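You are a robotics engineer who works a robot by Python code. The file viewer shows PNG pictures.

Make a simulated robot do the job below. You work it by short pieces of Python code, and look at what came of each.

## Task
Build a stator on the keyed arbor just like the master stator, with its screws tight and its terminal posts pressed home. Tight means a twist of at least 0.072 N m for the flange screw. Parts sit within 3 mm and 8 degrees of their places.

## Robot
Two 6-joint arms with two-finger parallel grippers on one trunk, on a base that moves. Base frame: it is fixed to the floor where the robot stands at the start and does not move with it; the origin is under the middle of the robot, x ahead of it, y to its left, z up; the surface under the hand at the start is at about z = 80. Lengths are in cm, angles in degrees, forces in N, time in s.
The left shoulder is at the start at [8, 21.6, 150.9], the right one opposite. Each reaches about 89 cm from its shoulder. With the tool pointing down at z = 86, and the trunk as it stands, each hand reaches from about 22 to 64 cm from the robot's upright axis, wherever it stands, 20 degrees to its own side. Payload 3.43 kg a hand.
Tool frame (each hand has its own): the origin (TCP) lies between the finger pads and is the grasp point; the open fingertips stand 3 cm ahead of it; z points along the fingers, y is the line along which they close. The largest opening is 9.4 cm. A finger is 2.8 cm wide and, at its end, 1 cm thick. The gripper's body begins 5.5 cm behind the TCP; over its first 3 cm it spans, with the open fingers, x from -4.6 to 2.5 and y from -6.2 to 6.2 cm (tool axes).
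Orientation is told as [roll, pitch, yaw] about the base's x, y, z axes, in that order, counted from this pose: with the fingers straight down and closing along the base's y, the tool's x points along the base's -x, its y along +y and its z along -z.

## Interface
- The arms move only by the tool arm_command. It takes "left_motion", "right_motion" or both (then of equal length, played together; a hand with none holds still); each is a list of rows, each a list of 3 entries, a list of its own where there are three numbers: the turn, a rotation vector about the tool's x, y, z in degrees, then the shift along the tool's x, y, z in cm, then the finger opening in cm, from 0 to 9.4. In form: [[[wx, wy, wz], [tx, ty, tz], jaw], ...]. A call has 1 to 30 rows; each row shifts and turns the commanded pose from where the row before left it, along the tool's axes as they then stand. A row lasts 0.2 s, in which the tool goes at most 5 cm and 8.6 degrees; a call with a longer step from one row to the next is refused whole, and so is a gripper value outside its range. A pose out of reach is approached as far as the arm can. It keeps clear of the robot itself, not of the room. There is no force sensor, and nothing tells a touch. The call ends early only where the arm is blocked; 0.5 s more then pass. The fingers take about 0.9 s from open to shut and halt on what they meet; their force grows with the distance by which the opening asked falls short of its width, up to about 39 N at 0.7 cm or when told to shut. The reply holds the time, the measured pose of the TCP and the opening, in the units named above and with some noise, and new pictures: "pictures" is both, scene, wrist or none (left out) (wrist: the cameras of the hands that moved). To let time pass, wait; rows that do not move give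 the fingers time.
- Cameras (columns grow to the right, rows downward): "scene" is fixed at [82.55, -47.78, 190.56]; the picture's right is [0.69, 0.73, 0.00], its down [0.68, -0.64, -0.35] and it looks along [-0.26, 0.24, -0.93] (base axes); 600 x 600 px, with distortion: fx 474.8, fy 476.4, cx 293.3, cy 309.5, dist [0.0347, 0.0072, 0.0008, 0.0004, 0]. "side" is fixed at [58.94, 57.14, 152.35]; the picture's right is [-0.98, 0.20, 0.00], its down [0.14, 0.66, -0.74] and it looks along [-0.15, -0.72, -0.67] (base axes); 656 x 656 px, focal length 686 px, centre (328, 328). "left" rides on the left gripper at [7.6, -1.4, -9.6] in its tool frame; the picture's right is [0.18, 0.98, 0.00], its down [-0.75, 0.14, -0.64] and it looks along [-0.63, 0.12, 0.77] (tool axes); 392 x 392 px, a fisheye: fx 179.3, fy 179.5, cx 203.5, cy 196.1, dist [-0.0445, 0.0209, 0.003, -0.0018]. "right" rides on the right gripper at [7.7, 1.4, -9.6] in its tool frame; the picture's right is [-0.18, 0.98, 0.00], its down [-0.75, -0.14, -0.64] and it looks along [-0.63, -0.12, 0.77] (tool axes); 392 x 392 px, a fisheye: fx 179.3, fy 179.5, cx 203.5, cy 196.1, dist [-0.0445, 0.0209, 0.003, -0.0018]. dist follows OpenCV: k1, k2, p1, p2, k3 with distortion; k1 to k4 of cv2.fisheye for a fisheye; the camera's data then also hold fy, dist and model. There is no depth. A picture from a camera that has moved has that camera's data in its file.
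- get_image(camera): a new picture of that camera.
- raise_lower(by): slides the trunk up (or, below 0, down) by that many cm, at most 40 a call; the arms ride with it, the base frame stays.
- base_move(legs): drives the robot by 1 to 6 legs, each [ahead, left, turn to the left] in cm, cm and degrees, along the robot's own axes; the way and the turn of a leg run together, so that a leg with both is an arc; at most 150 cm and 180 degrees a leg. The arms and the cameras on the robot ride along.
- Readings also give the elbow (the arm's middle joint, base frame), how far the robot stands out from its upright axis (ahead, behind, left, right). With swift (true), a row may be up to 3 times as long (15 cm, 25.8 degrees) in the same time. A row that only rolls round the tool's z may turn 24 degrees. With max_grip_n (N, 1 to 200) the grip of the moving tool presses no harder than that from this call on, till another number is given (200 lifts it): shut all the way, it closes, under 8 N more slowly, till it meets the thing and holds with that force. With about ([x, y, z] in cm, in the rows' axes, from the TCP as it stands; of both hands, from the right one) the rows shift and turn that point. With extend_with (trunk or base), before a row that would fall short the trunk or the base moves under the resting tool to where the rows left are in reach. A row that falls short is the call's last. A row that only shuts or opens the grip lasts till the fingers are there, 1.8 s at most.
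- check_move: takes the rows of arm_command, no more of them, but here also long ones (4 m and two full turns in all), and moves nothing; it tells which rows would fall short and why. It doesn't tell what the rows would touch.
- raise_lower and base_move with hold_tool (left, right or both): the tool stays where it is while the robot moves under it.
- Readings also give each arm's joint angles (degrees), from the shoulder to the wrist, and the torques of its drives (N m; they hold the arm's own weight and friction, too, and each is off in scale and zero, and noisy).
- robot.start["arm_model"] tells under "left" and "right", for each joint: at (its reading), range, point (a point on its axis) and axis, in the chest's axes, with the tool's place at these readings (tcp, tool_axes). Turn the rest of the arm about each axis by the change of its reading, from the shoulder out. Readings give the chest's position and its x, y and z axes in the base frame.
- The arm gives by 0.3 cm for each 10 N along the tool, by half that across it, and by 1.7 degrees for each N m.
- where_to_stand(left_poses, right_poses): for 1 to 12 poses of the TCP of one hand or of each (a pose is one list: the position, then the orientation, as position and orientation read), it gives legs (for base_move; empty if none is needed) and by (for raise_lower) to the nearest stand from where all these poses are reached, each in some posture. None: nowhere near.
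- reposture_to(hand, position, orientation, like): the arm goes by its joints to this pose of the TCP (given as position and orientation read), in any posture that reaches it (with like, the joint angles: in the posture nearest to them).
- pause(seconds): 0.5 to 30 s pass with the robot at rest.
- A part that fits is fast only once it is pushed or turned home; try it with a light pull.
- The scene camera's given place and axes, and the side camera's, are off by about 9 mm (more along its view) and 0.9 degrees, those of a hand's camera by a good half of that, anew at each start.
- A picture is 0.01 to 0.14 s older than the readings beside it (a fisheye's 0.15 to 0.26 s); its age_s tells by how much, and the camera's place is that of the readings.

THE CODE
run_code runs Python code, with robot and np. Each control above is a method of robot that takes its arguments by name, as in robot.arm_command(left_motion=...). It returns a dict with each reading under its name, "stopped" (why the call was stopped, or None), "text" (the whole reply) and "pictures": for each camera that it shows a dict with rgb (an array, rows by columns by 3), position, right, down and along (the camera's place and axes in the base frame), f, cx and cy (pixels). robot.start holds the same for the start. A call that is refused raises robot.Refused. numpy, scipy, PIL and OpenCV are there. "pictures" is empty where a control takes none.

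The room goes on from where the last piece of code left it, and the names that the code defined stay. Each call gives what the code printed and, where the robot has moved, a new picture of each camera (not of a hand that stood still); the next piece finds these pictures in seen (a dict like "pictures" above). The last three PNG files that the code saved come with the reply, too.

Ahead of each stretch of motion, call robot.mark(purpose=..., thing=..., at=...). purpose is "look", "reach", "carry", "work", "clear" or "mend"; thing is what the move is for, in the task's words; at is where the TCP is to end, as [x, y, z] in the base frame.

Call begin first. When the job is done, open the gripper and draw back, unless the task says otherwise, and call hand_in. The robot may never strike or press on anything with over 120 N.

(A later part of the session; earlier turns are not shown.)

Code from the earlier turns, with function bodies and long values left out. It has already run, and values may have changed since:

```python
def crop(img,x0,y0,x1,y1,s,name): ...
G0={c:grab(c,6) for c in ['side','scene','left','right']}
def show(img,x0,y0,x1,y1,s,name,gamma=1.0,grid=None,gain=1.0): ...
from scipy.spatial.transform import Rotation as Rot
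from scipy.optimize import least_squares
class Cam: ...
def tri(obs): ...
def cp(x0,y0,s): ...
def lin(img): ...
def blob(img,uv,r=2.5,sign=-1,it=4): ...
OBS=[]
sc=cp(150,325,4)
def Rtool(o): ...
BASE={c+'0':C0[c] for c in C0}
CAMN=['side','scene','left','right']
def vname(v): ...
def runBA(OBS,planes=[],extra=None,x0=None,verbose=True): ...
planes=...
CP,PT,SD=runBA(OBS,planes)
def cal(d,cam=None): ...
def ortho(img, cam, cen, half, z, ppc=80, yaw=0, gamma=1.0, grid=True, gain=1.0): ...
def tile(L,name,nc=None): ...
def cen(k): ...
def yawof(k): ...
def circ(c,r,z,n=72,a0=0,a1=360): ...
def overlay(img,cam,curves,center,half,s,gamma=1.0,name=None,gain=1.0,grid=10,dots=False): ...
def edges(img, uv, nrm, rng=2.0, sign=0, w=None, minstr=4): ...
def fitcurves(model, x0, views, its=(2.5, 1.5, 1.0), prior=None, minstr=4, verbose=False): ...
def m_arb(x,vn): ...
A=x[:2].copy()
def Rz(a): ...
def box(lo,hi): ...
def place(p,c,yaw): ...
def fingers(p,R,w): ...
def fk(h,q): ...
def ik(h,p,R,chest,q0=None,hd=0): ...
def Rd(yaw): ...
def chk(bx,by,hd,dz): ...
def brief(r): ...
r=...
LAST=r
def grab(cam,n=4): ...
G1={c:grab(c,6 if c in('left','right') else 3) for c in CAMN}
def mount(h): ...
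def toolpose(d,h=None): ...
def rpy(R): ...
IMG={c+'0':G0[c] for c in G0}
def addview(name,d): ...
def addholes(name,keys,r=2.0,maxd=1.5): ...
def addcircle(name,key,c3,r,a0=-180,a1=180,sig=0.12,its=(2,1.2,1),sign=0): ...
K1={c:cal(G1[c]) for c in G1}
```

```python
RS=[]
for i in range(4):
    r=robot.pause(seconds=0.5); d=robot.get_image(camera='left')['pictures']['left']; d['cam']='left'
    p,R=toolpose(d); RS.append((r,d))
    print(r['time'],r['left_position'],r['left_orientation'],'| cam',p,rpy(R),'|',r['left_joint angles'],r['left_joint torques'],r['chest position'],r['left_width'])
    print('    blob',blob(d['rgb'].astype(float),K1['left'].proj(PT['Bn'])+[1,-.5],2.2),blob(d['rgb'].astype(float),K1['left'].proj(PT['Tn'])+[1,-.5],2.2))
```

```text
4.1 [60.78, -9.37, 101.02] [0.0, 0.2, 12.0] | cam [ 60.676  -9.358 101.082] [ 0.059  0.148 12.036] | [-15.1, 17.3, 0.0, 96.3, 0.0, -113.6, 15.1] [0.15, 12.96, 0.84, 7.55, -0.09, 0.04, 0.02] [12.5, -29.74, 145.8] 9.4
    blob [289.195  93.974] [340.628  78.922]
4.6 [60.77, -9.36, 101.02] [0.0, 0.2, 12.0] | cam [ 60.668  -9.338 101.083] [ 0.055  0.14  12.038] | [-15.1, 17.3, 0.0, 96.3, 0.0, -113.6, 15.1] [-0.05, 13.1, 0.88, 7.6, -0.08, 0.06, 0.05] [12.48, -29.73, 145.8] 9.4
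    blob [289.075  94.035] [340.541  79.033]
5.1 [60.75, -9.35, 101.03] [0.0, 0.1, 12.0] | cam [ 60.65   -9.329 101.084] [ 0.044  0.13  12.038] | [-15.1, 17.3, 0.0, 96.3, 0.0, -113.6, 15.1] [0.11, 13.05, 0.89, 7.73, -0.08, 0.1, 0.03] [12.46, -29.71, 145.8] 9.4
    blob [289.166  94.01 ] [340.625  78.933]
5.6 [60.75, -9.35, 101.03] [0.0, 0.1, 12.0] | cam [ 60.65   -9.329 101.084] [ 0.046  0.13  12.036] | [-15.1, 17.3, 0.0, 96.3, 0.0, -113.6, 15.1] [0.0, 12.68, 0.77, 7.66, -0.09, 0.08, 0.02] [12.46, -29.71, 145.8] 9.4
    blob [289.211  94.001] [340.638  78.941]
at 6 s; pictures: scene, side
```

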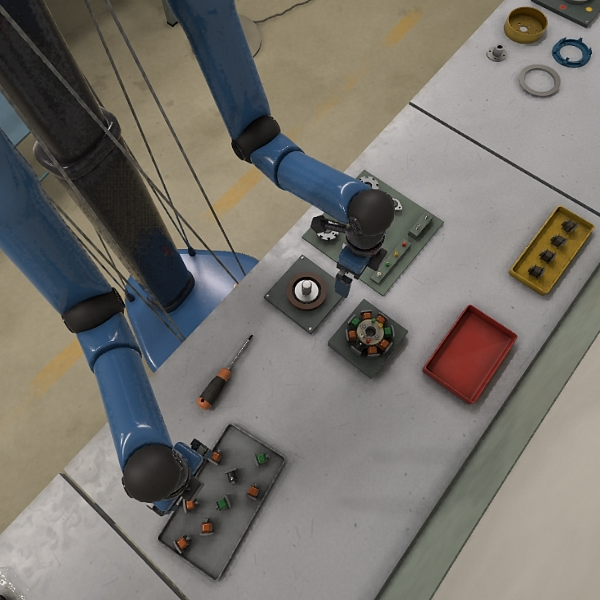

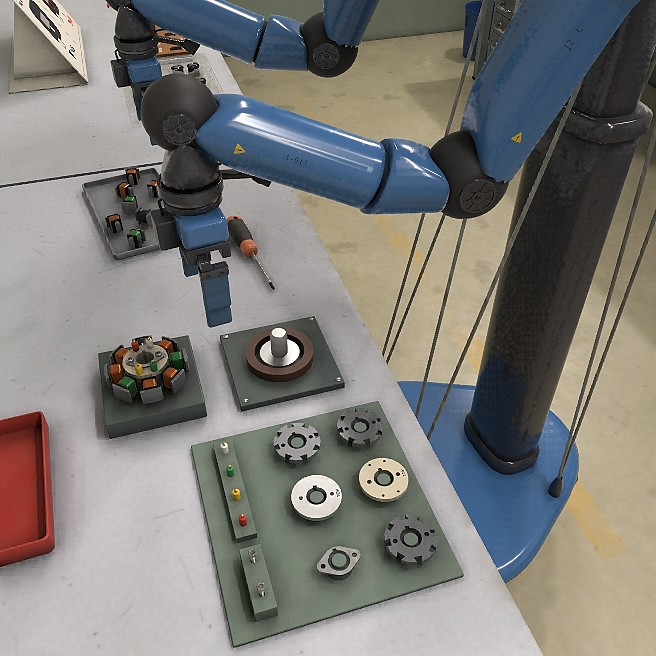

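```python
G1={c:grab(c,6 if c in('left','right') else 2) for c in CAMN}
OBS=[o for o in OBS if o[0] not in('left1','right1')]
addview('left1',G1['left']); addview('right1',G1['right'])
addholes('left1',['An','Af','Bn','Bf','Tn','Tf','Pn','Pf','Cn','Cf'])
addcircle('left1','sh',[*A,82.43],2.9); addcircle('left1','ring',[*A,82.75],4.9)
l3=cp(130,5,8); l4=cp(125,110,11); l5=cp(225,20,4); r3=cp(255,30,4); s7=cp(195,205,5)
for k,uv in dict(a1=l3(273,62),a2=l3(954,234),a3=l3(737,799),a4=l3(105,654),atop=l3(501,386),m1=l5(227,35),m4=l5(26,530),m3=l5(400,668),k1=l4(974,304),k2=l4(87,104),k3=l4(753,932)).items(): OBS.append(('left1',k,uv,0.5))
OBS+= [('right1','sdhole',r3(113,97),0.5),('side1','sdtip',s7(396,421),0.5),('side1','a1',s7(581,570),0.5)]
r4=cp(115,90,6)
OBS+=[('right1','kdot',blob(G1['right']['avg'],r4(701,368),1.8,1),0.3),('scene0','kdot',blob(G0['scene']['avg'],sc(328,612),1.5,1),0.3)]
for k,a,b in [('t1',r4(975,64),sc(321,397)),('t4',r4(54,273),sc(33,855))]: OBS+=[('right1',k,a,0.8),('scene0',k,b,0.8)]
CP,PT,SD=runBA(OBS,planes)
for p in PT: print(p,PT[p],SD[p])
for h in ['left','right']:
    p,R=toolpose(G1[h]); print(h,p,rpy(R),r[h+'_position'],r[h+'_orientation'])
```

```text
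An [ 0.31 -0.34] True; Af [ 0.37 -0.21] True; Bn [ 0.25 -0.41] True; Bf [ 0.41 -0.44] True; Tn [ 0.26 -0.39] True; Tf [ 0.28 -0.33] True; Pn [ 0.26 -0.33] True; Pf [ 0.37 -0.43] True; Cn [ 0.29 -0.3 ] True; Cf [ 0.29 -0.28] True; 
left1 sh [ 51.475 -14.37    2.901]
left1 ring [ 51.509 -14.364   4.873]
cost 32.01187497679959 318
[[-0.245  0.366  1.156  0.316  0.026 -0.045]
 [-0.206  0.097  1.799 -0.198 -0.012  1.216]
 [ 0.093  0.29   0.009 -0.039  0.412  0.114]
 [-0.322 -0.071 -0.546 -0.152  0.095 -0.17 ]]
[[0.263 0.292 0.252 0.14  0.143 0.133]
 [0.368 0.344 0.331 0.164 0.185 0.123]
 [0.188 0.224 0.258 0.17  0.079 0.098]
 [0.257 0.232 0.289 0.25  0.184 0.183]]
left0 rms 0.16 []
left1 rms 0.23 []
right0 rms 0.19 []
right1 rms 0.11 []
scene0 rms 0.17 []
side0 rms 0.16 []
side1 rms 0.14 []
Af [45.24   1.374 82.683] [0.225 0.195 0.264]
An [41.559  0.998 82.68 ] [0.233 0.201 0.264]
Bf [53.644  2.354 82.674] [0.209 0.181 0.264]
Bn [49.996  1.733 82.678] [0.216 0.188 0.264]
Cf [43.509 18.094 82.686] [0.222 0.188 0.265]
Cn [39.82  17.963 82.685] [0.229 0.195 0.265]
Ff [51.899 19.219 82.291] [0.207 0.175 0.269]
Fn [48.264 18.585 82.285] [0.214 0.181 0.269]
Pf [52.797 10.425 82.589] [0.207 0.177 0.265]
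Pn [49.103 10.539 82.581] [0.214 0.183 0.265]
T1 [41.825  7.231 82.586] [0.229 0.197 0.266]
T2 [43.728  7.431 82.578] [0.225 0.194 0.265]
T3 [41.347 11.792 82.572] [0.228 0.195 0.266]
T4 [43.236 11.978 82.563] [0.224 0.192 0.266]
Tf [44.377  9.788 82.569] [0.223 0.191 0.265]
Tn [40.694  9.408 82.564] [0.23  0.197 0.265]
a1 [ 45.528 -21.818  81.491] [0.244 0.22  0.269]
a2 [44.141 -8.52  81.502] [0.238 0.209 0.268]
a3 [57.421 -7.195 81.499] [0.213 0.19  0.269]
a4 [ 58.801 -20.455  81.499] [0.221 0.203 0.269]
atop [ 51.48  -14.451  86.344] [0.224 0.203 0.27 ]
k1 [62.842 -6.404 83.051] [0.202 0.183 0.271]
k2 [ 64.266 -20.165  83.047] [0.21  0.2   0.272]
k3 [75.518 -5.036 83.036] [0.183 0.167 0.272]
k4 [ 76.942 -18.998  83.03 ] [0.195 0.194 0.273]
kdot [ 70.82  -55.845  83.454] [0.235 0.234 0.312]
m1 [39.547 -4.187 80.631] [0.247 0.215 0.272]
m2 [36.771 22.437 80.643] [0.242 0.204 0.274]
m3 [62.349 25.097 80.641] [0.194 0.164 0.274]
m4 [65.097 -1.504 80.624] [0.198 0.177 0.272]
ring [ 51.546 -14.504  82.88 ] [0.223 0.198 0.263]
sdhole [ 54.183 -49.647  83.326] [0.252 0.242 0.281]
sdtip [ 50.027 -31.225  80.7  ] [0.246 0.23  0.289]
sh [ 51.521 -14.507  82.568] [0.223 0.198 0.263]
t1 [ 61.914 -48.743  81.157] [0.257 0.276 0.504]
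t4 [ 68.621 -74.166  81.278] [0.284 0.34  0.536]
left [ 60.65   -9.329 101.084] [ 0.046  0.13  12.036] [60.75, -9.35, 101.03] [0.0, 0.1, 12.0]
right [ 66.882 -60.023  99.065] [ 0.053  0.104 12.026] [66.87, -60.12, 99.01] [0.1, 0.0, 12.0]
at 6 s; pictures: none, as the robot has not moved
```

```python
from scipy.spatial.transform import Slerp
JAW={'left':9.4,'right':9.4}; LOG=[]
def pose(h):
    d=robot.get_image(camera=h)['pictures'][h]; return toolpose(d,h)
def plan(p0,R0,j0,wps,smooth=2):
    # wps: (p,R,jaw,cm per row[,deg per row]); gives rows with rounded corners
    Ps=[np.array(p0,float)];Rs=[R0];Js=[j0]
    for w in wps:
        p,R,j,v=w[:4]; wmax=w[4] if len(w)>4 else 8.2
        p=Ps[-1] if p is None else np.array(p,float); R=Rs[-1] if R is None else R; j=Js[-1] if j is None else j
        rv=Rot.from_matrix(Rs[-1].T@R).as_rotvec(); n=max(1,int(np.ceil(max(np.linalg.norm(p-Ps[-1])/v,np.degrees(np.linalg.norm(rv))/wmax)-1e-6)))
        pa,Ra,ja=Ps[-1],Rs[-1],Js[-1]
        for i in range(1,n+1):
            s=i/n; Ps.append(pa+(p-pa)*s); Rs.append(Ra@Rot.from_rotvec(rv*s).as_matrix()); Js.append(ja+(j-ja)*s)
    for k in range(smooth):
        Ps=[Ps[0]]+[(a+b)/2 for a,b in zip(Ps[:-1],Ps[1:])]+[Ps[-1]]
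        Js=[Js[0]]+[(a+b)/2 for a,b in zip(Js[:-1],Js[1:])]+[Js[-1]]
        Rs=[Rs[0]]+[a@Rot.from_rotvec(Rot.from_matrix(a.T@b).as_rotvec()/2).as_matrix() for a,b in zip(Rs[:-1],Rs[1:])]+[Rs[-1]]
    rows=[[np.degrees(Rot.from_matrix(Rs[i].T@Rs[i+1]).as_rotvec()).tolist(),(Rs[i].T@(Ps[i+1]-Ps[i])).tolist(),float(np.clip(Js[i+1],0,9.4))] for i in range(len(Ps)-1)]
    return rows,Ps,Rs
def send(h,rows,**kw):
    global LAST
    for i in range(0,len(rows),30):
        r=robot.arm_command(**{h+'_motion':rows[i:i+30]},**kw); LAST=r
        if r['stopped']: print('STOPPED',r['stopped'],r['text']); break
    JAW[h]=rows[-1][2]
    return r
def report(h,tgt=None):
    p,R=pose(h); r=LAST; LOG.append((h,p,R,{k:v for k,v in r.items() if k!='pictures'}))
    print('t',r['time'],h,'pose',p,rpy(R).round(2),'read',r[h+'_position'],r[h+'_orientation'],'w',r[h+'_width'],'' if tgt is None else 'err %s'%(p-tgt))
    print('   q',r[h+'_joint angles'],'tq',r[h+'_joint torques'],'chest',r['chest position'])
    head=r['text'].split('time:')[0].strip()
    if head: print('   MSG',head)
    return p,R
def move(h,wps,smooth=2,start=None,check=True,**kw):
    p0,R0=start or pose(h); rows,Ps,Rs=plan(p0,R0,JAW[h],wps,smooth)
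    if check:
        t=robot.check_move(**{h+'_motion':rows[:30]})['text']
        if 'fall short' in t: print('CHECK:',t); raise RuntimeError('short')
    send(h,rows,**kw); return report(h,Ps[-1])
def grip(h,j,n=None):
    kw={} if n is None else dict(max_grip_n=n)
    send(h,[[[0,0,0],[0,0,0],j]],**kw); return report(h)
c=cen('P'); tgt=[c[0],c[1],87.0]
print(robot.check_move(left_motion=[[[0,0,0],[0,1,0],9.4]])['text'])
robot.mark(purpose='reach',thing='end plate',at=[c[0],c[1],85.2])
move('left',[([c[0]+.5,c[1]-1,90],Rd(yawof('P')),7.4,4.0),(tgt,None,None,2.0)])
G2={c:grab(c,4 if c=='left' else 2) for c in ['left','side','scene']}
```

```text
every row is in reach
t 7.9 left pose [51.077 10.449 87.038] [-0.33 -0.19 -1.56] read [50.99, 10.52, 86.92] [-0.3, -0.2, -1.7] w 7.4 err [ 0.127 -0.033  0.038]
   q [14.6, 5.8, 0.0, 86.2, 0.4, -91.9, -28.2] tq [0.42, 9.71, 0.72, 7.64, -0.21, 0.13, -0.01] chest [12.47, -29.71, 145.8]
at 8 s; pictures: scene, left, side
```

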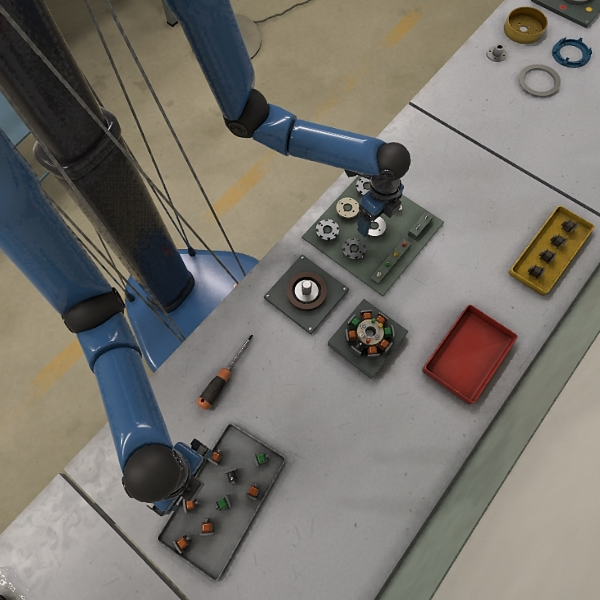

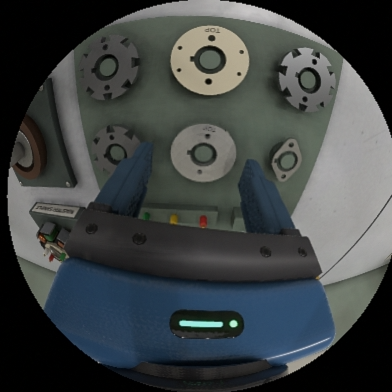

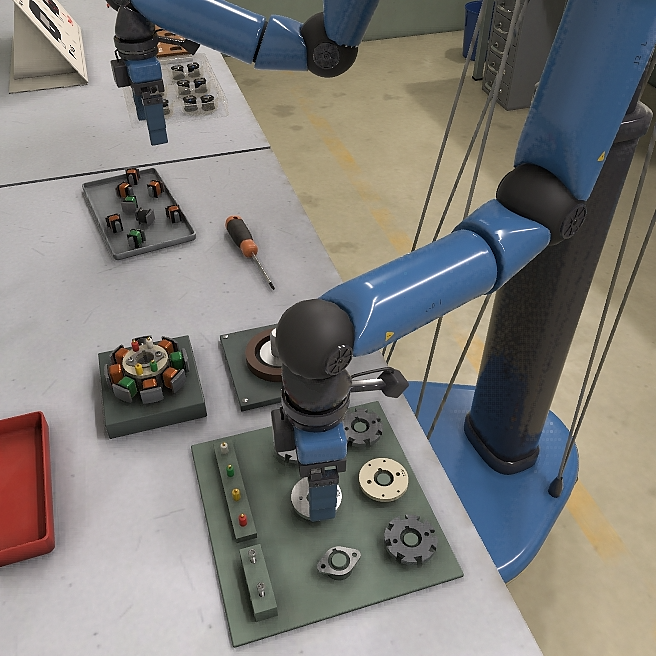

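```python
addview('left2',G2['left'])
addholes('left2',['An','Af','Bn','Tn','Tf','T1','T2','T3','T4','Pn','Pf','Cn','Cf','Fn','Ff'],maxd=3)
CP,PT,SD=runBA(OBS,planes)
for p in ['Pn','Pf','sh','m1']: print(p,PT[p],SD[p])
K2={c:cal(G2[c]) for c in G2}
p,R=toolpose(G2['left'])
overlay(G2['left']['avg'],K2['left'],fingers(p,R,7.4),np.array([200,165]),75,7,0.6,'a.png')
tile([overlay(G2['side']['avg'],K2['side'],fingers(p,R,7.4),p+R@np.array([0,2,2]),37,7,0.6),overlay(G2['scene']['avg'],K2['scene'],fingers(p,R,7.4),p+R@np.array([0,-2,2]),26,10,0.6),
 overlay(G1['side']['avg'],cal(G1['side']),fingers(*toolpose(G1['left']),9.4),np.array([215,300]),37,7,0.6),overlay(G2['side']['avg'],K2['side'],fingers(*toolpose(G1['right']),9.4),np.array([152,120]),32,8,0.6)],'b.png',2)
show(G2['left']['avg'],70,15,345,125,3.9,'c.png',0.7);
```

```text
An [ 2.51 -1.38] True; Af [ 2.46 -2.04] False; Bn [ 1.66 -2.28] True; Tn [ 1.41 -0.76] True; Tf [ 1.37 -1.68] True; T1 [ 1.77 -0.95] True; T2 [ 1.69 -1.65] True; T3 [ 0.97 -0.92] True; T4 [ 0.82 -1.32] True; Pn [ 0.94 -2.76] True; Pf [ 0.87 -2.78] True; Cn [-0.33 -1.02] True; Cf [-0.27 -1.76] True; Fn [ 0.13 -1.98] True; Ff [ 0.63 -2.17] True; 
cost 75.06882196850306 346
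[[ 0.509  0.247  0.817  0.389  0.046 -0.148]
 [-0.806  0.342  0.999  0.019 -0.153  1.256]
 [-0.055 -0.144 -0.554  0.34   0.593  0.225]
 [-1.111 -0.502 -1.057  0.032  0.124 -0.281]]
[[0.227 0.301 0.273 0.12  0.146 0.133]
 [0.411 0.357 0.344 0.166 0.193 0.132]
 [0.208 0.212 0.259 0.037 0.077 0.093]
 [0.273 0.265 0.305 0.246 0.197 0.188]]
left0 rms 0.2 []
left1 rms 0.27 [('Cn', [-0.6, -0.1]), ('Cf', [-0.5, -0.2])]
left2 rms 0.15 []
right0 rms 0.22 []
right1 rms 0.12 []
scene0 rms 0.18 []
side0 rms 0.17 []
side1 rms 0.15 []
Pn [48.22  10.393 82.371] [0.157 0.193 0.293]
Pf [51.948 10.279 82.366] [0.153 0.186 0.293]
sh [ 50.693 -14.907  82.339] [0.184 0.197 0.292]
m1 [38.585 -4.475 80.434] [0.192 0.221 0.3  ]
at 8 s; pictures: a.png, b.png, c.png
```

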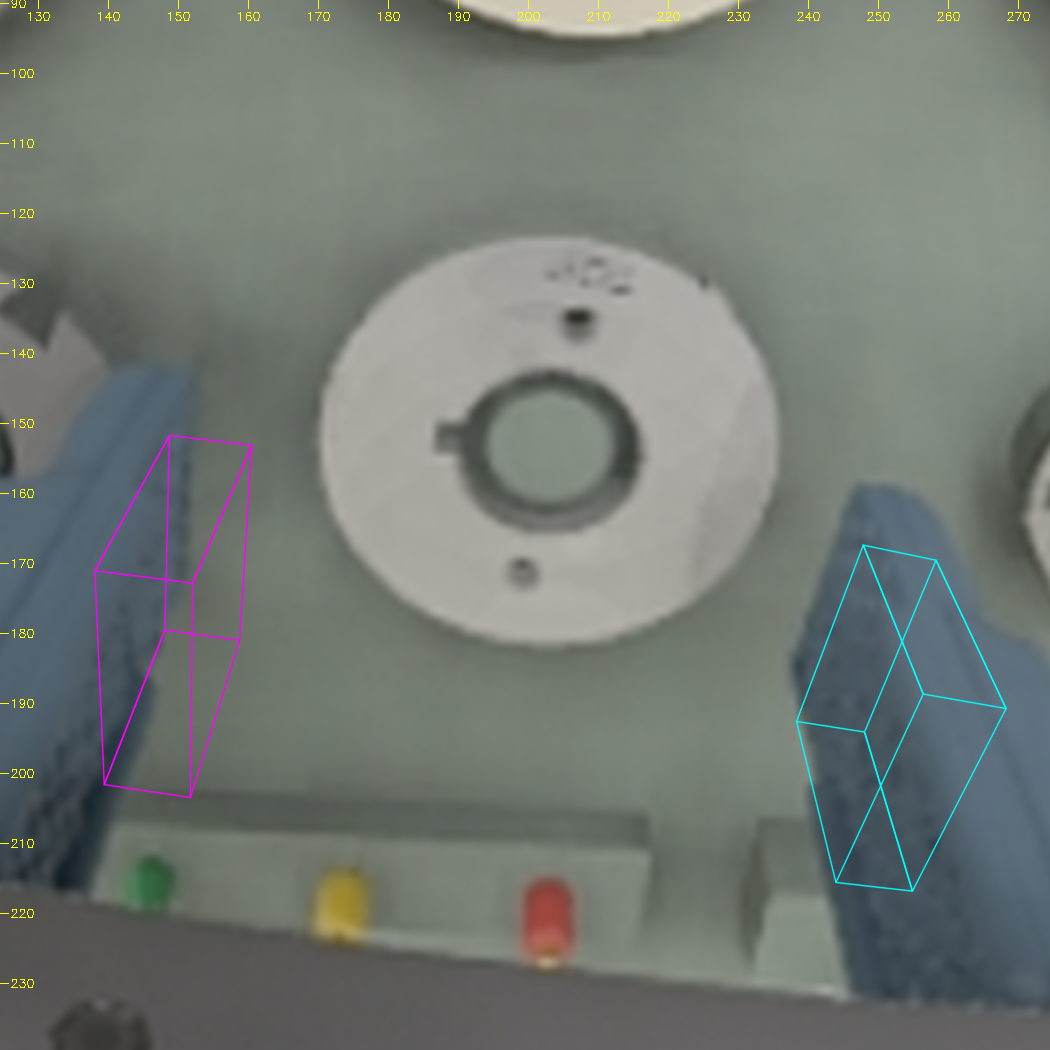

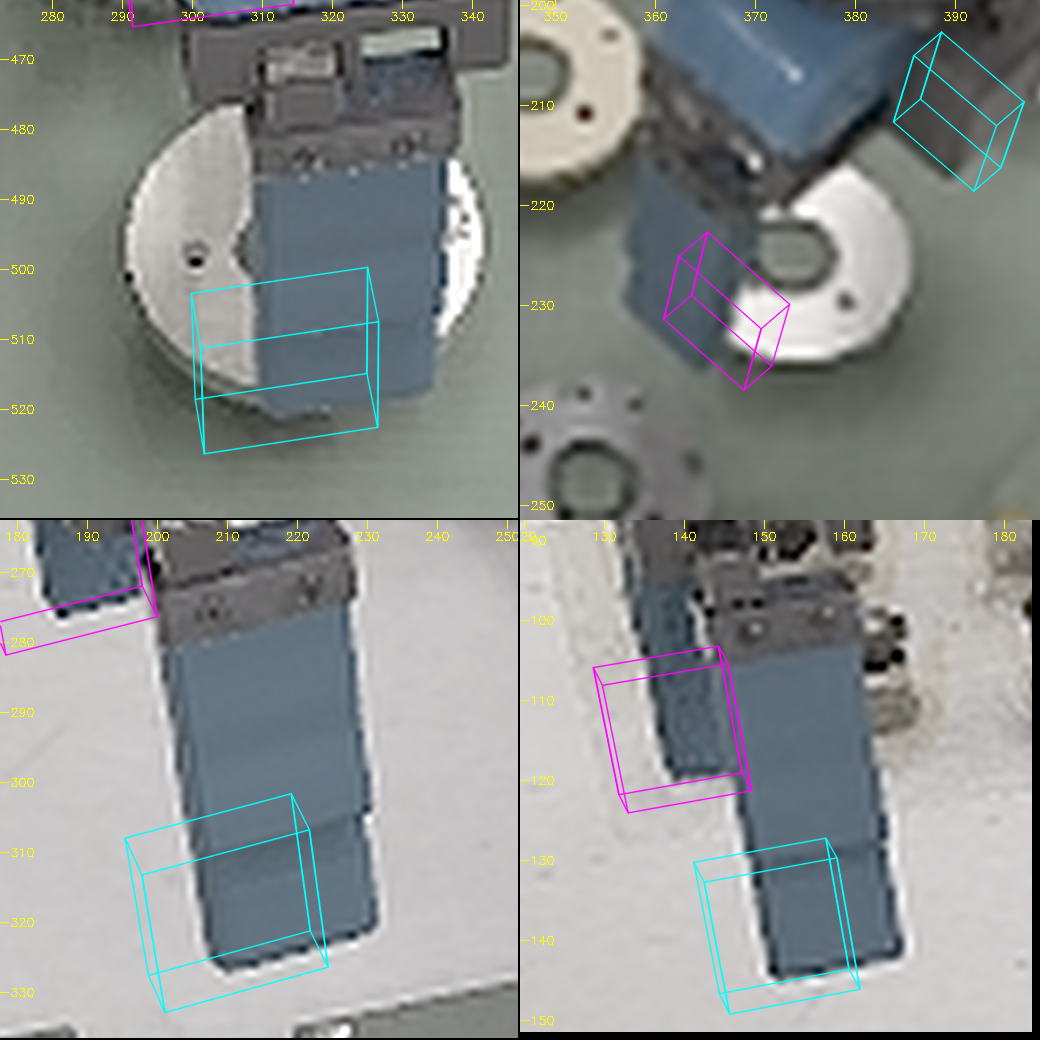

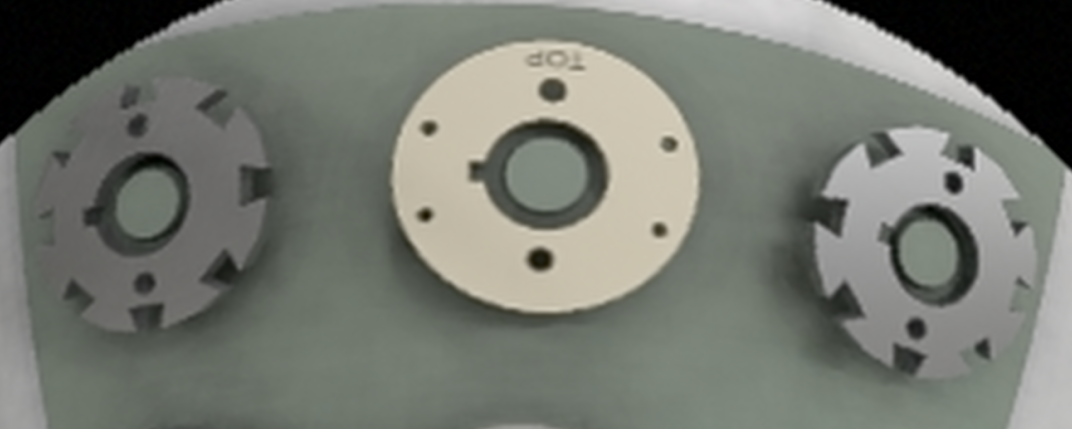

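```python
LAST=robot.pause(seconds=0.5); report('left')
old=G2['left']
G2={c:grab(c,4 if c=='left' else 2) for c in ['left','side','scene']}
for d in (old,G2['left']): print(d['age_s'],d['position'],blob(d['avg'],[211,38],4),blob(d['avg'],[208.5,81.5],4))
OBS=[o for o in OBS if o[0]!='left2']
CP,PT,SD=runBA(OBS,planes,verbose=False)
addview('left2',G2['left'])
addholes('left2',['An','Af','Bn','Tn','Tf','T1','T2','T3','T4','Pn','Pf','Cn','Cf','Fn','Ff'],maxd=3.5)
```

```text
t 8.4 left pose [51.088 10.436 87.039] [-0.29 -0.2  -1.56] read [51.0, 10.51, 86.92] [-0.2, -0.2, -1.7] w 7.4 
   q [14.5, 5.8, 0.0, 86.2, 0.3, -91.9, -28.1] tq [-0.18, 9.63, 0.84, 7.9, -0.08, 0.07, 0.03] chest [12.47, -29.71, 145.8]
0.214 [43.36  9.28 96.62] [211.217  37.692] [208.034  81.072]
0.225 [43.37  9.26 96.62] [210.073  37.68 ] [206.825  81.769]
An [ 0.04 -0.5 ] True; Af [ 0.01 -0.71] True; Bn [-0.18 -0.6 ] True; Tn [ 0.1  -0.65] True; Tf [-0.01 -0.86] True; T1 [-0.06 -0.6 ] True; T2 [-0.16 -0.75] True; T3 [ 0.04 -0.66] True; T4 [-0.01 -0.53] True; Pn [-0.32 -0.96] True; Pf [-0.31 -0.69] True; Cn [ 0.06 -0.72] True; Cf [-0.09 -0.7 ] True; Fn [-0.06 -0.49] True; Ff [ 0.15 -0.44] True;
at 8 s; pictures: scene, side
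```

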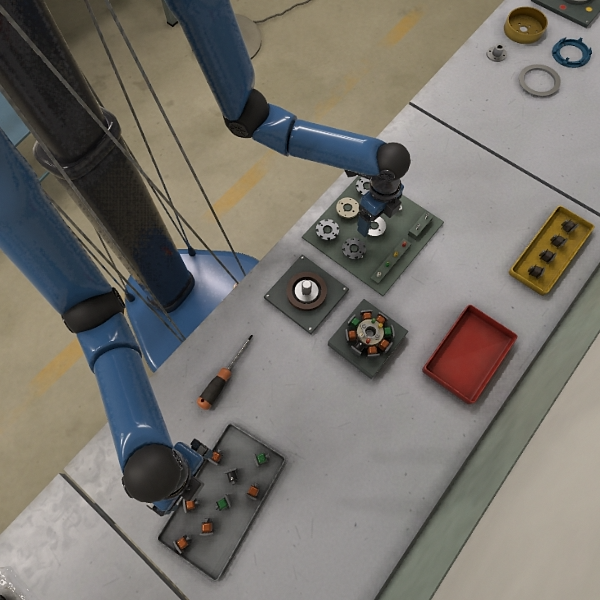

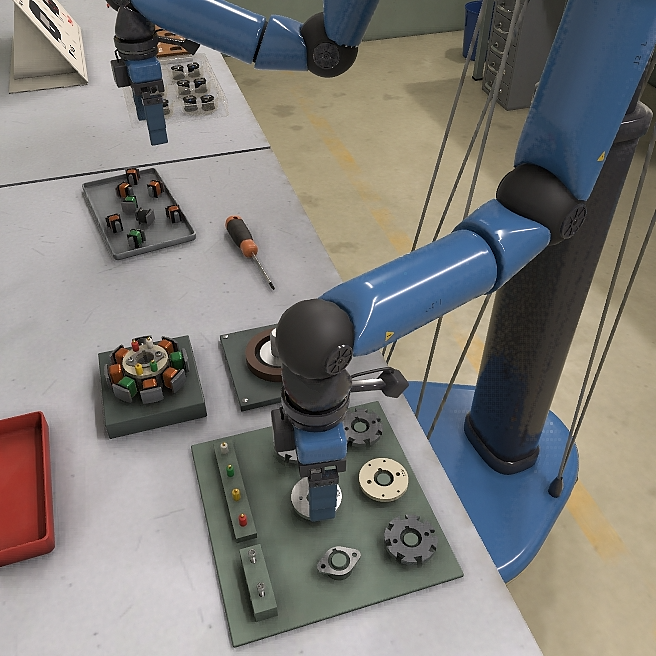

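```python
K2={c:cal(G2[c]) for c in G2}
p,R=toolpose(G2['left'])
overlay(G2['left']['avg'],K2['left'],fingers(p,R,7.4),np.array([200,165]),75,7,0.6,'a.png')
tile([overlay(G2['side']['avg'],K2['side'],fingers(p,R,7.4),p+R@np.array([0,4,2]),26,10,0.6),overlay(G2['scene']['avg'],K2['scene'],fingers(p,R,7.4),p+R@np.array([0,-4,2]),20,13,0.6),
 overlay(G1['side']['avg'],cal(G1['side']),fingers(*toolpose(G1['left']),9.4),np.array([210,300]),37,7,0.6),overlay(G2['side']['avg'],K2['side'],fingers(*toolpose(G1['right']),9.4),np.array([152,125]),26,10,0.6)],'b.png',2)
tile([show(G2['left']['avg'],120,135,165,220,11,None,0.55),show(G2['left']['avg'],230,150,275,235,11,None,0.55)],'c.png')
```

```text
at 8 s; pictures: a.png, b.png, c.png
```

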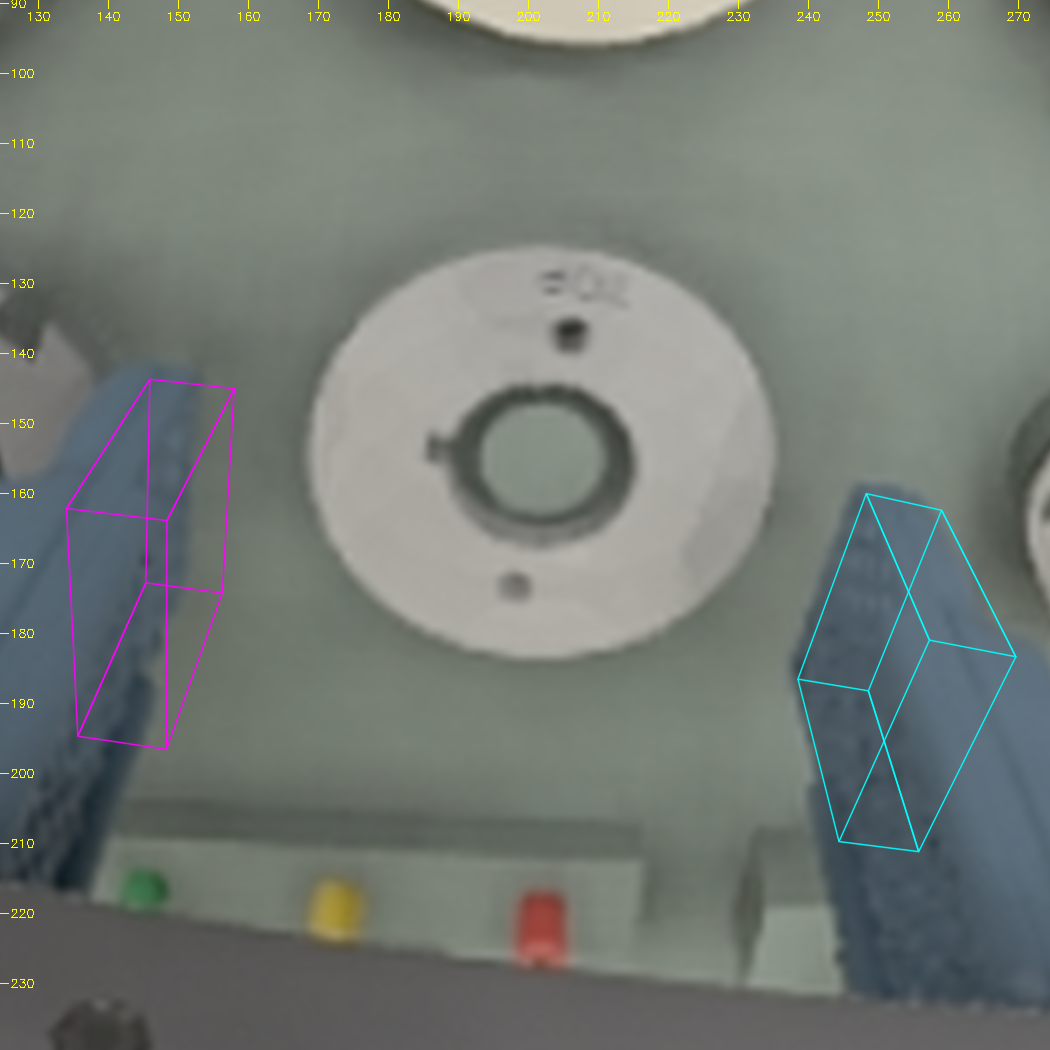

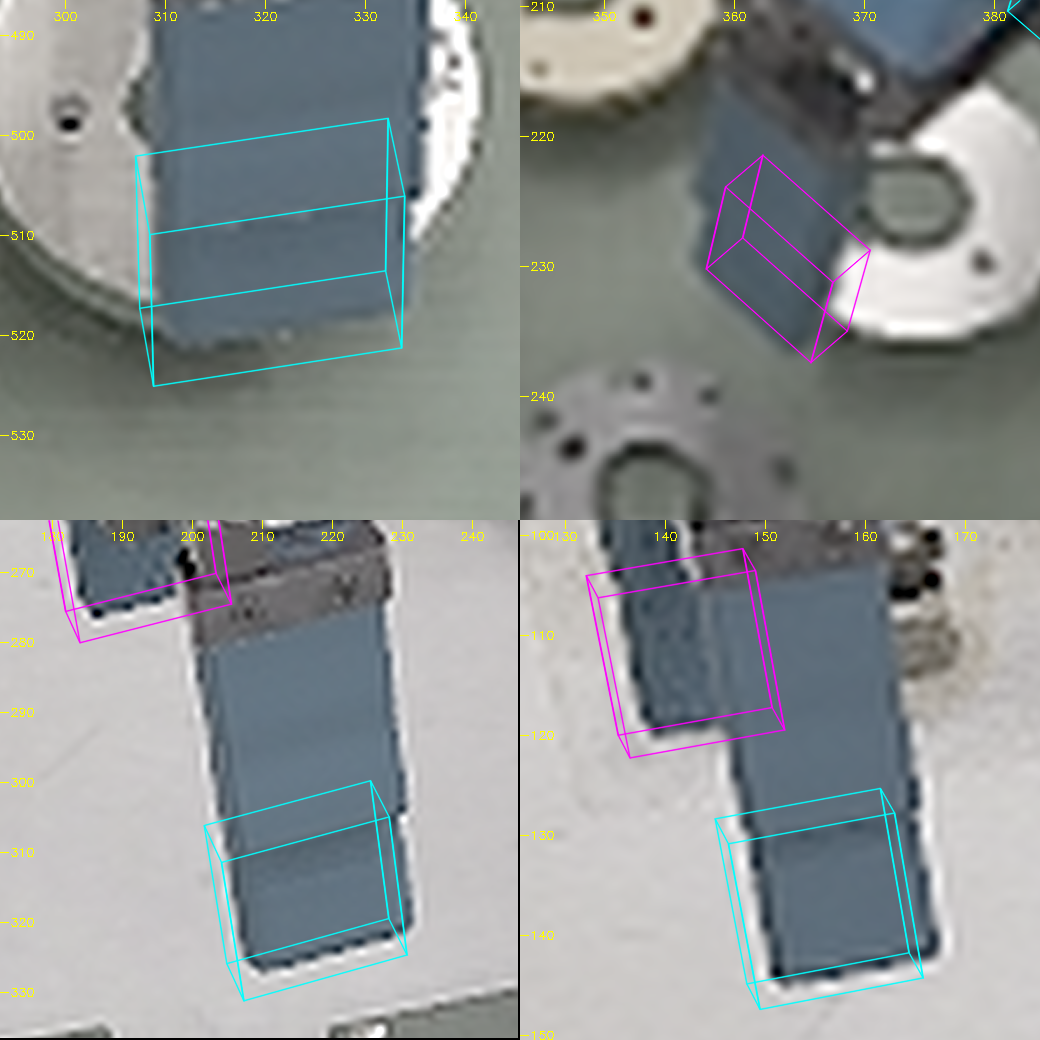

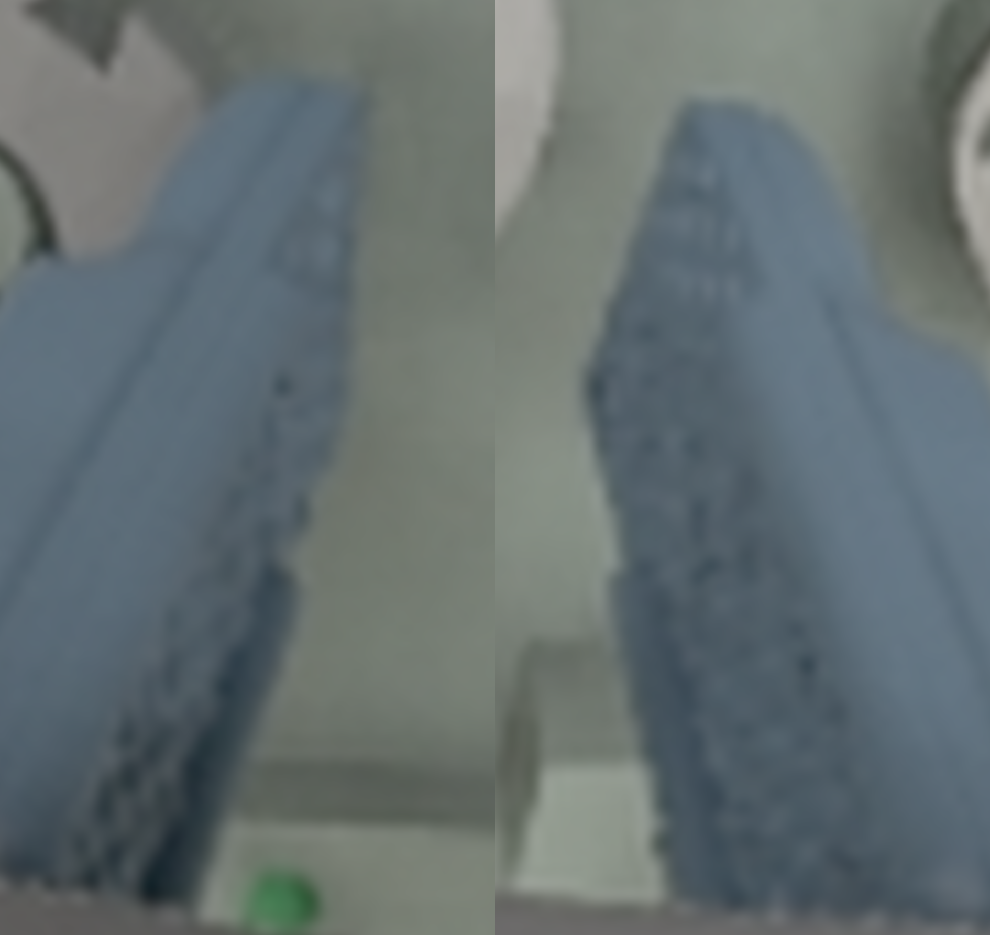

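```python
def seg(a,b,n=8): return np.linspace(np.array(a,float),np.array(b,float),n)
def toolcam(h,q,d):
    mp,mR=mount(h); return Cam(d,mp,mR).moved(q[:3],q[3:])
def fedges(w,g,hw=1.35,tz=3.0):
    E=[]
    for s in (-1,1):
        y=s*(w+g)/2
        E+=[seg([-0.9,y,tz],[1.0,y,tz],10),seg([hw,y+s*.15,tz],[hw,y+s*.55,tz],4),seg([-hw,y,tz-0.4],[-hw,y,tz-1.2],5)]
    return E
FE=[]
for v,w in [('left0',9.4),('left1',9.4),('left2',7.4),('right0',9.4),('right1',9.4)]:
    h=vname(v); d=IMG[v]; cam=toolcam(h,CP[h],d); img=d['avg']; blue=(img[...,2]-img[...,0])/(img.sum(2)+30)*600
    def mod(x,vn): return [(e+[x[0],x[1],0],0,None) for e in fedges(w,x[2])]
    x=fitcurves(mod,[0.1,-0.22,0.4],{v:(blue,cam)},(3,2,1.5),minstr=2,verbose=True); print(v,x)
    for j,(e,_,_) in enumerate(mod(x,v)):
        uv=cam.proj(e); tg=np.gradient(uv,axis=0); tg/=np.linalg.norm(tg,axis=1,keepdims=True); n=np.stack([-tg[:,1],tg[:,0]],-1)
        off,st=edges(img,uv,n,1.5,0,None,2); FE.append((v,w,j,uv+off[:,None]*n,n,st>0)); print('   ',j,off[st>0].mean().round(2),off[st>0].std().round(2),(st>0).sum(),end='')
    print()
```

```text
n 38 med 0.114
left0 [ 0.162 -0.309  0.404]
    0 0.57 0.06 10    1 0.94 0.12 4    2 -0.63 0.17 5    3 -0.63 0.16 10    4 -0.34 0.28 4    5 0.86 0.08 5
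n 38 med 0.286
left1 [ 0.182 -0.237  0.272]
    0 -0.3 0.45 7    1 0.67 0.34 4    2 0.23 0.48 5    3 -0.68 0.17 10    4 -0.16 0.27 4    5 1.07 0.1 5
n 38 med 0.198
left2 [ 0.188 -0.308  0.298]
    0 0.14 0.56 10    1 0.87 0.11 4    2 -0.31 0.23 5    3 -0.31 0.14 10    4 -0.31 0.23 4    5 0.61 0.13 5
n 35 med 0.09
right0 [ 0.135 -0.3    0.427]
    0 0.57 0.07 10    1 0.79 0.16 4    2 -0.66 0.26 2    3 -0.53 0.13 10    4 -0.41 0.24 4    5 0.71 0.1 5
n 34 med 0.114
right1 [ 0.15  -0.304  0.372]
    0 0.41 0.07 10    1 0.69 0.37 3    2 -0.63 0.18 5    3 -0.38 0.36 8    4 -0.39 0.49 3    5 0.5 0.05 5
at 8 s; pictures: none, as the robot has not moved
```

```python
def getedges(img,cam,pts,rng=2.0,sign=0,minstr=3,shift=(0,0)):
    uv=cam.proj(pts)+shift; tg=np.gradient(uv,axis=0); tg/=np.linalg.norm(tg,axis=1,keepdims=True); n=np.stack([-tg[:,1],tg[:,0]],-1)
    off,st=edges(img,uv,n,rng,sign,None,minstr); return uv+off[:,None]*n,n,st>0
def sedges(w,g,hw2,kind):
    y=(w+g)/2
    return {'l':seg([-hw2,y+.1,1.5],[-hw2,y+.1,2.6],5),'r':seg([hw2,y+.85,1.6],[hw2,y+.85,2.6],5),
            'tip':seg([-1.0,-y,3],[-0.2,-y,3],6),'fl':seg([-hw2,-y-.85,1.6],[-hw2,-y-.85,2.6],5),'otip':seg([-0.9,y+1,3],[0.9,y+1,3],8)}[kind]
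SE=[]
for v,sv,w,kinds in [('left0',G0['side'],9.4,['l','r','otip']),('left1',G1['side'],9.4,['l','r','tip','fl','otip']),('left2',G2['side'],7.4,['l','r','otip']),('right1',G2['side'],9.4,['l','r','tip','fl','otip'])]:
    p,R=toolpose(IMG[v]); cam=cal(sv)
    for k in kinds:
        pts=(sedges(w,0.3,1.35,k)+[0.18,-0.3,-0.2])@R.T+p
        e,n,ok=getedges(sv['avg'],cam,pts,2.5); SE.append((v,w,k,e,n,ok)); off=((e-cam.proj(pts))*n).sum(1)[ok]; print(v,k,off.round(2))
def runBA2(OBS,planes,verbose=True):
    pts=sorted(set(o[1] for o in OBS)); pts=[p for p in pts if len([o for o in OBS if o[1]==p])>=2]
    OB=[o for o in OBS if o[1] in pts]
    X0=np.array([PT[p] if p in PT else tri([(cal(IMG[o[0]]),o[2]) for o in OB if o[1]==p])[0] for p in pts]); idx={p:i for i,p in enumerate(pts)}
    views=sorted(set(o[0] for o in OB)); hv=[v for v in views if vname(v) in('left','right')]
    byv={v:(np.array([idx[o[1]] for o in OB if o[0]==v]),np.array([o[2] for o in OB if o[0]==v]),np.array([o[3] for o in OB if o[0]==v])) for v in views}
    sig=np.array([[.5,.5,.9,.55,.55,.55]]*2+[[.3,.3,.4,.3,.3,.3]]*2); nh=len(hv); TPs={v:toolpose(IMG[v]) for v in hv}
    def unpack(x): return x[:24].reshape(4,6),x[24:29],x[29:29+6*nh].reshape(nh,6),x[29+6*nh:].reshape(-1,3)
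    def tp(v,nz):
        p,R=TPs[v]; e=nz[hv.index(v)]; return p+e[:3],Rot.from_rotvec(np.radians(e[3:])).as_matrix()@R
    def camof(v,cp_,nz):
        h=vname(v); q=cp_[CAMN.index(h)]
        if v not in hv: return BASE[v].moved(q[:3],q[3:])
        p,R=tp(v,nz); c=toolcam(h,q,IMG[v]); return Cam(IMG[v],p+R@c.pos,R@c.R)
    def f(x,parts=False):
        cp_,(g,hw,hw2,hb,ot),nz,X=unpack(x); r=[];rf=[];rs=[]
        for v in views:
            i,uv,s=byv[v]; r.append(((camof(v,cp_,nz).proj(X[i])-uv)/s[:,None]).ravel())
        r.append((cp_/sig).ravel()); r.append((nz/[.07,.07,.07,.1,.1,.1]).ravel()); r.append(np.array([(g-.2)/.3,(hw-1.3)/.2,(hw2-1.35)/.1,(hb-1.35)/.2,ot/.3]))
        for pl,s in planes:
            z=np.array([X[idx[p],2] for p in pl]); r.append((z-z.mean())/s)
        for v,w,j,e,n,ok in FE:
            h=vname(v); c=toolcam(h,cp_[CAMN.index(h)],IMG[v]); rf.append((((c.proj(fedges(w,g,hb if j%3==1 else hw)[j])-e)*n).sum(1))[ok]/0.5)
        cs=BASE['side0'].moved(cp_[0,:3],cp_[0,3:])
        for v,w,k,e,n,ok in SE:
            p,R=tp(v,nz); rs.append((((cs.proj((sedges(w,g,hw2,k)-([0,ot,0] if k=='otip' else np.zeros(3)))@R.T+p)-e)*n).sum(1))[ok]/0.5)
        if parts: return rf,rs
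        return np.concatenate(r+rf+rs)
    res=least_squares(f,np.concatenate([np.array([CP[c] for c in CAMN]).ravel(),[.3,1.3,1.35,1.35,.2],np.zeros(6*nh),X0.ravel()]),loss='soft_l1',f_scale=2)
    cp_,fg,nz,X=unpack(res.x); sd_=np.sqrt(np.diag(np.linalg.inv(res.jac.T@res.jac)))
    if verbose:
        print('cost',res.cost,len(res.fun)); print(cp_); print(sd_[:24].reshape(4,6)); print('finger',fg,sd_[24:29])
        for v in views:
            i,uv,s=byv[v]; e=camof(v,cp_,nz).proj(X[i])-uv
            print(v,'rms',np.sqrt((e**2).mean()).round(2),nz[hv.index(v)] if v in hv else '',[(pts[j],ee.round(1).tolist()) for j,ee,ss in zip(i,e,s) if np.abs(ee).max()>2.5*ss])
        rf,rs=f(res.x,True); print(np.array([a.mean()*.5 if len(a) else 0 for a in rf]).reshape(-1,6)); print([(s[2],round(a.mean()*.5,2)) for s,a in zip(SE,rs) if len(a)])
    return dict(zip(CAMN,cp_)),{p:X[i] for p,i in idx.items()},unpack(sd_)[3].mean(0),fg
CP,PT,sdm,FG=runBA2(OBS,planes); print(sdm)
for p in ['Pn','Pf','sh','ring','atop','m1','An','Tn','Fn']: print(p,PT[p])
```

```text
left0 l [0.22 0.64 1.66 1.19 0.31]
left0 r [-0.98 -1.01 -1.05 -0.66 -0.81]
left0 otip [-0.77 -0.47 -0.87 -0.59 -0.86 -0.7  -0.45 -0.79]
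left1 l [-0.57 -0.31 -0.51 -0.65 -0.42]
left1 r [-1.06 -1.07 -1.31 -1.28 -1.1 ]
left1 tip [0.75 0.38 0.6  0.81 0.35 0.56]
left1 fl [-1.12 -0.94 -0.7  -0.67 -1.01]
left1 otip [-0.92 -0.56 -0.76 -0.95 -0.61 -0.87 -0.67 -0.72]
left2 l [0.59 0.59 0.61 0.61 0.6 ]
left2 r [-0.08  0.03 -0.03 -0.09 -0.01]
left2 otip [-0.84 -1.26 -0.96 -1.51  2.17 -1.68 -1.4  -1.11]
right1 l [-1.04 -1.35 -1.21 -1.06 -1.33]
right1 r [-1.89 -1.67 -1.56 -1.79 -1.93]
right1 tip [0.8  0.82 0.81 0.59 0.67 0.88]
right1 fl [-1.54 -1.52 -1.35 -1.23 -1.26]
right1 otip [-0.29 -0.12 -0.14  0.08 -0.13 -0.19  0.01 -0.09]
cost 82.11270693522727 657
[[-0.263  0.664  0.969  0.317 -0.074 -0.187]
 [ 0.069  0.086  1.968 -0.213  0.05   1.046]
 [ 0.358  0.448  0.26  -0.047  0.45  -0.086]
 [-0.032 -0.076 -0.318 -0.343  0.208 -0.233]]
[[0.137 0.134 0.153 0.083 0.092 0.091]
 [0.341 0.317 0.193 0.155 0.169 0.087]
 [0.027 0.051 0.053 0.133 0.091 0.064]
 [0.048 0.064 0.056 0.2   0.163 0.091]]
finger [0.199 1.382 1.402 1.387 0.156] [0.042 0.045 0.01  0.034 0.067]
left0 rms 0.15 [-0.021  0.004 -0.045  0.046  0.103  0.015] []
left1 rms 0.21 [ 0.013 -0.009  0.046 -0.007 -0.121 -0.045] []
left2 rms 0.05 [-0.005  0.014 -0.007  0.003  0.012  0.017] []
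right0 rms 0.17 [-0.007 -0.012  0.025  0.015 -0.01   0.011] []
right1 rms 0.19 [ 0.014 -0.001  0.002  0.028 -0.023 -0.005] []
scene0 rms 0.17  []
side0 rms 0.17  []
side1 rms 0.13  []
[[ 0.257  0.01  -0.093 -0.024 -0.129  0.063]
 [-0.428  0.05   0.412 -0.042 -0.1    0.039]
 [ 0.155 -0.247 -0.028  0.093  0.064  0.013]
 [ 0.038 -0.056 -0.03  -0.047 -0.156  0.061]
 [-0.037 -0.106  0.039  0.149 -0.007 -0.   ]]
[('l', np.float64(-0.43)), ('r', np.float64(0.22)), ('otip', np.float64(-0.01)), ('l', np.float64(0.16)), ('r', np.float64(-0.03)), ('tip', np.float64(-0.0)), ('fl', np.float64(0.13)), ('otip', np.float64(-0.02)), ('l', np.float64(0.05)), ('r', np.float64(-0.2)), ('otip', np.float64(-0.28)), ('l', np.float64(0.03)), ('r', np.float64(0.01)), ('tip', np.float64(-0.1)), ('fl', np.float64(0.02)), ('otip', np.float64(0.1))]
[0.069 0.071 0.113]
Pn [49.27  10.822 82.458]
Pf [52.971 10.722 82.471]
sh [ 51.765 -14.208  82.457]
ring [ 51.789 -14.206  82.769]
atop [ 51.719 -14.151  86.233]
m1 [39.767 -3.921 80.527]
An [41.769  1.27  82.573]
Tn [40.873  9.685 82.457]
Fn [48.418 18.873 82.172]
at 8 s; pictures: none, as the robot has not moved
```

```python
K0={c:cal(G0[c]) for c in G0}; K1={c:cal(G1[c]) for c in G1}; K2={c:cal(G2[c]) for c in G2}
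def azim(cam,c): return np.degrees(np.arctan2(cam.pos[1]-c[1],cam.pos[0]-c[0]))
for k in 'PTCA':
    c=cen(k); cam=K2['left']; az=azim(cam,c)
    x=fitcurves(lambda x,vn:[(circ(x[:2],x[2],c[2],90,az+70,az+290),0,None),(circ(x[:2],x[3],c[2],40,az-70,az+70),0,None)],[c[0],c[1],3.0,1.17],{'l':(G2['left']['avg'],cam)},(2,1.2,1))
    print(k,c,yawof(k),x)
L=[]
for k,r_,t in [('P',3.03,.6),('T',3.03,.6),('C',3.0,.7),('A',3.0,.7)]:
    c=cen(k); az=azim(K0['side'],c)
    L.append(overlay(G0['side']['avg'],K0['side'],[circ(c,r_,c[2],30,az-90,az+90),circ(c,r_,c[2]-t,30,az-90,az+90),circ(c,.85,c[2]-.1,24)],c+[0,.7,0],29,9,0.6,dots=True))
tile(L,'a.png',2)
def fingers(p,R,w): return [box([-1.4,s*(w+.2)/2,0],[1.4,s*((w+.2)/2+.9),3])@R.T+p for s in (1,-1)]
p,R=toolpose(G2['left']); c=cen('P')
overlay(G2['left']['avg'],K2['left'],fingers(p,R,7.4)+[circ(c,3.03,c[2]),circ(c,1.17,c[2])],np.array([200,165]),75,7,0.6,'b.png');
```

```text
P [51.121 10.772 82.464] -1.5504138165592438 [51.161 10.756  2.976  1.215]
T [42.71   9.878 82.458] 5.989591541654626 [42.719  9.871  2.972  1.207]
C [41.814 18.296 82.571] 2.1139606058797993 [41.819 18.283  2.956  1.203]
A [43.606  1.465 82.574] 6.062631923096541 [43.62   1.45   2.952  1.206]
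at 8 s; pictures: a.png, b.png
```

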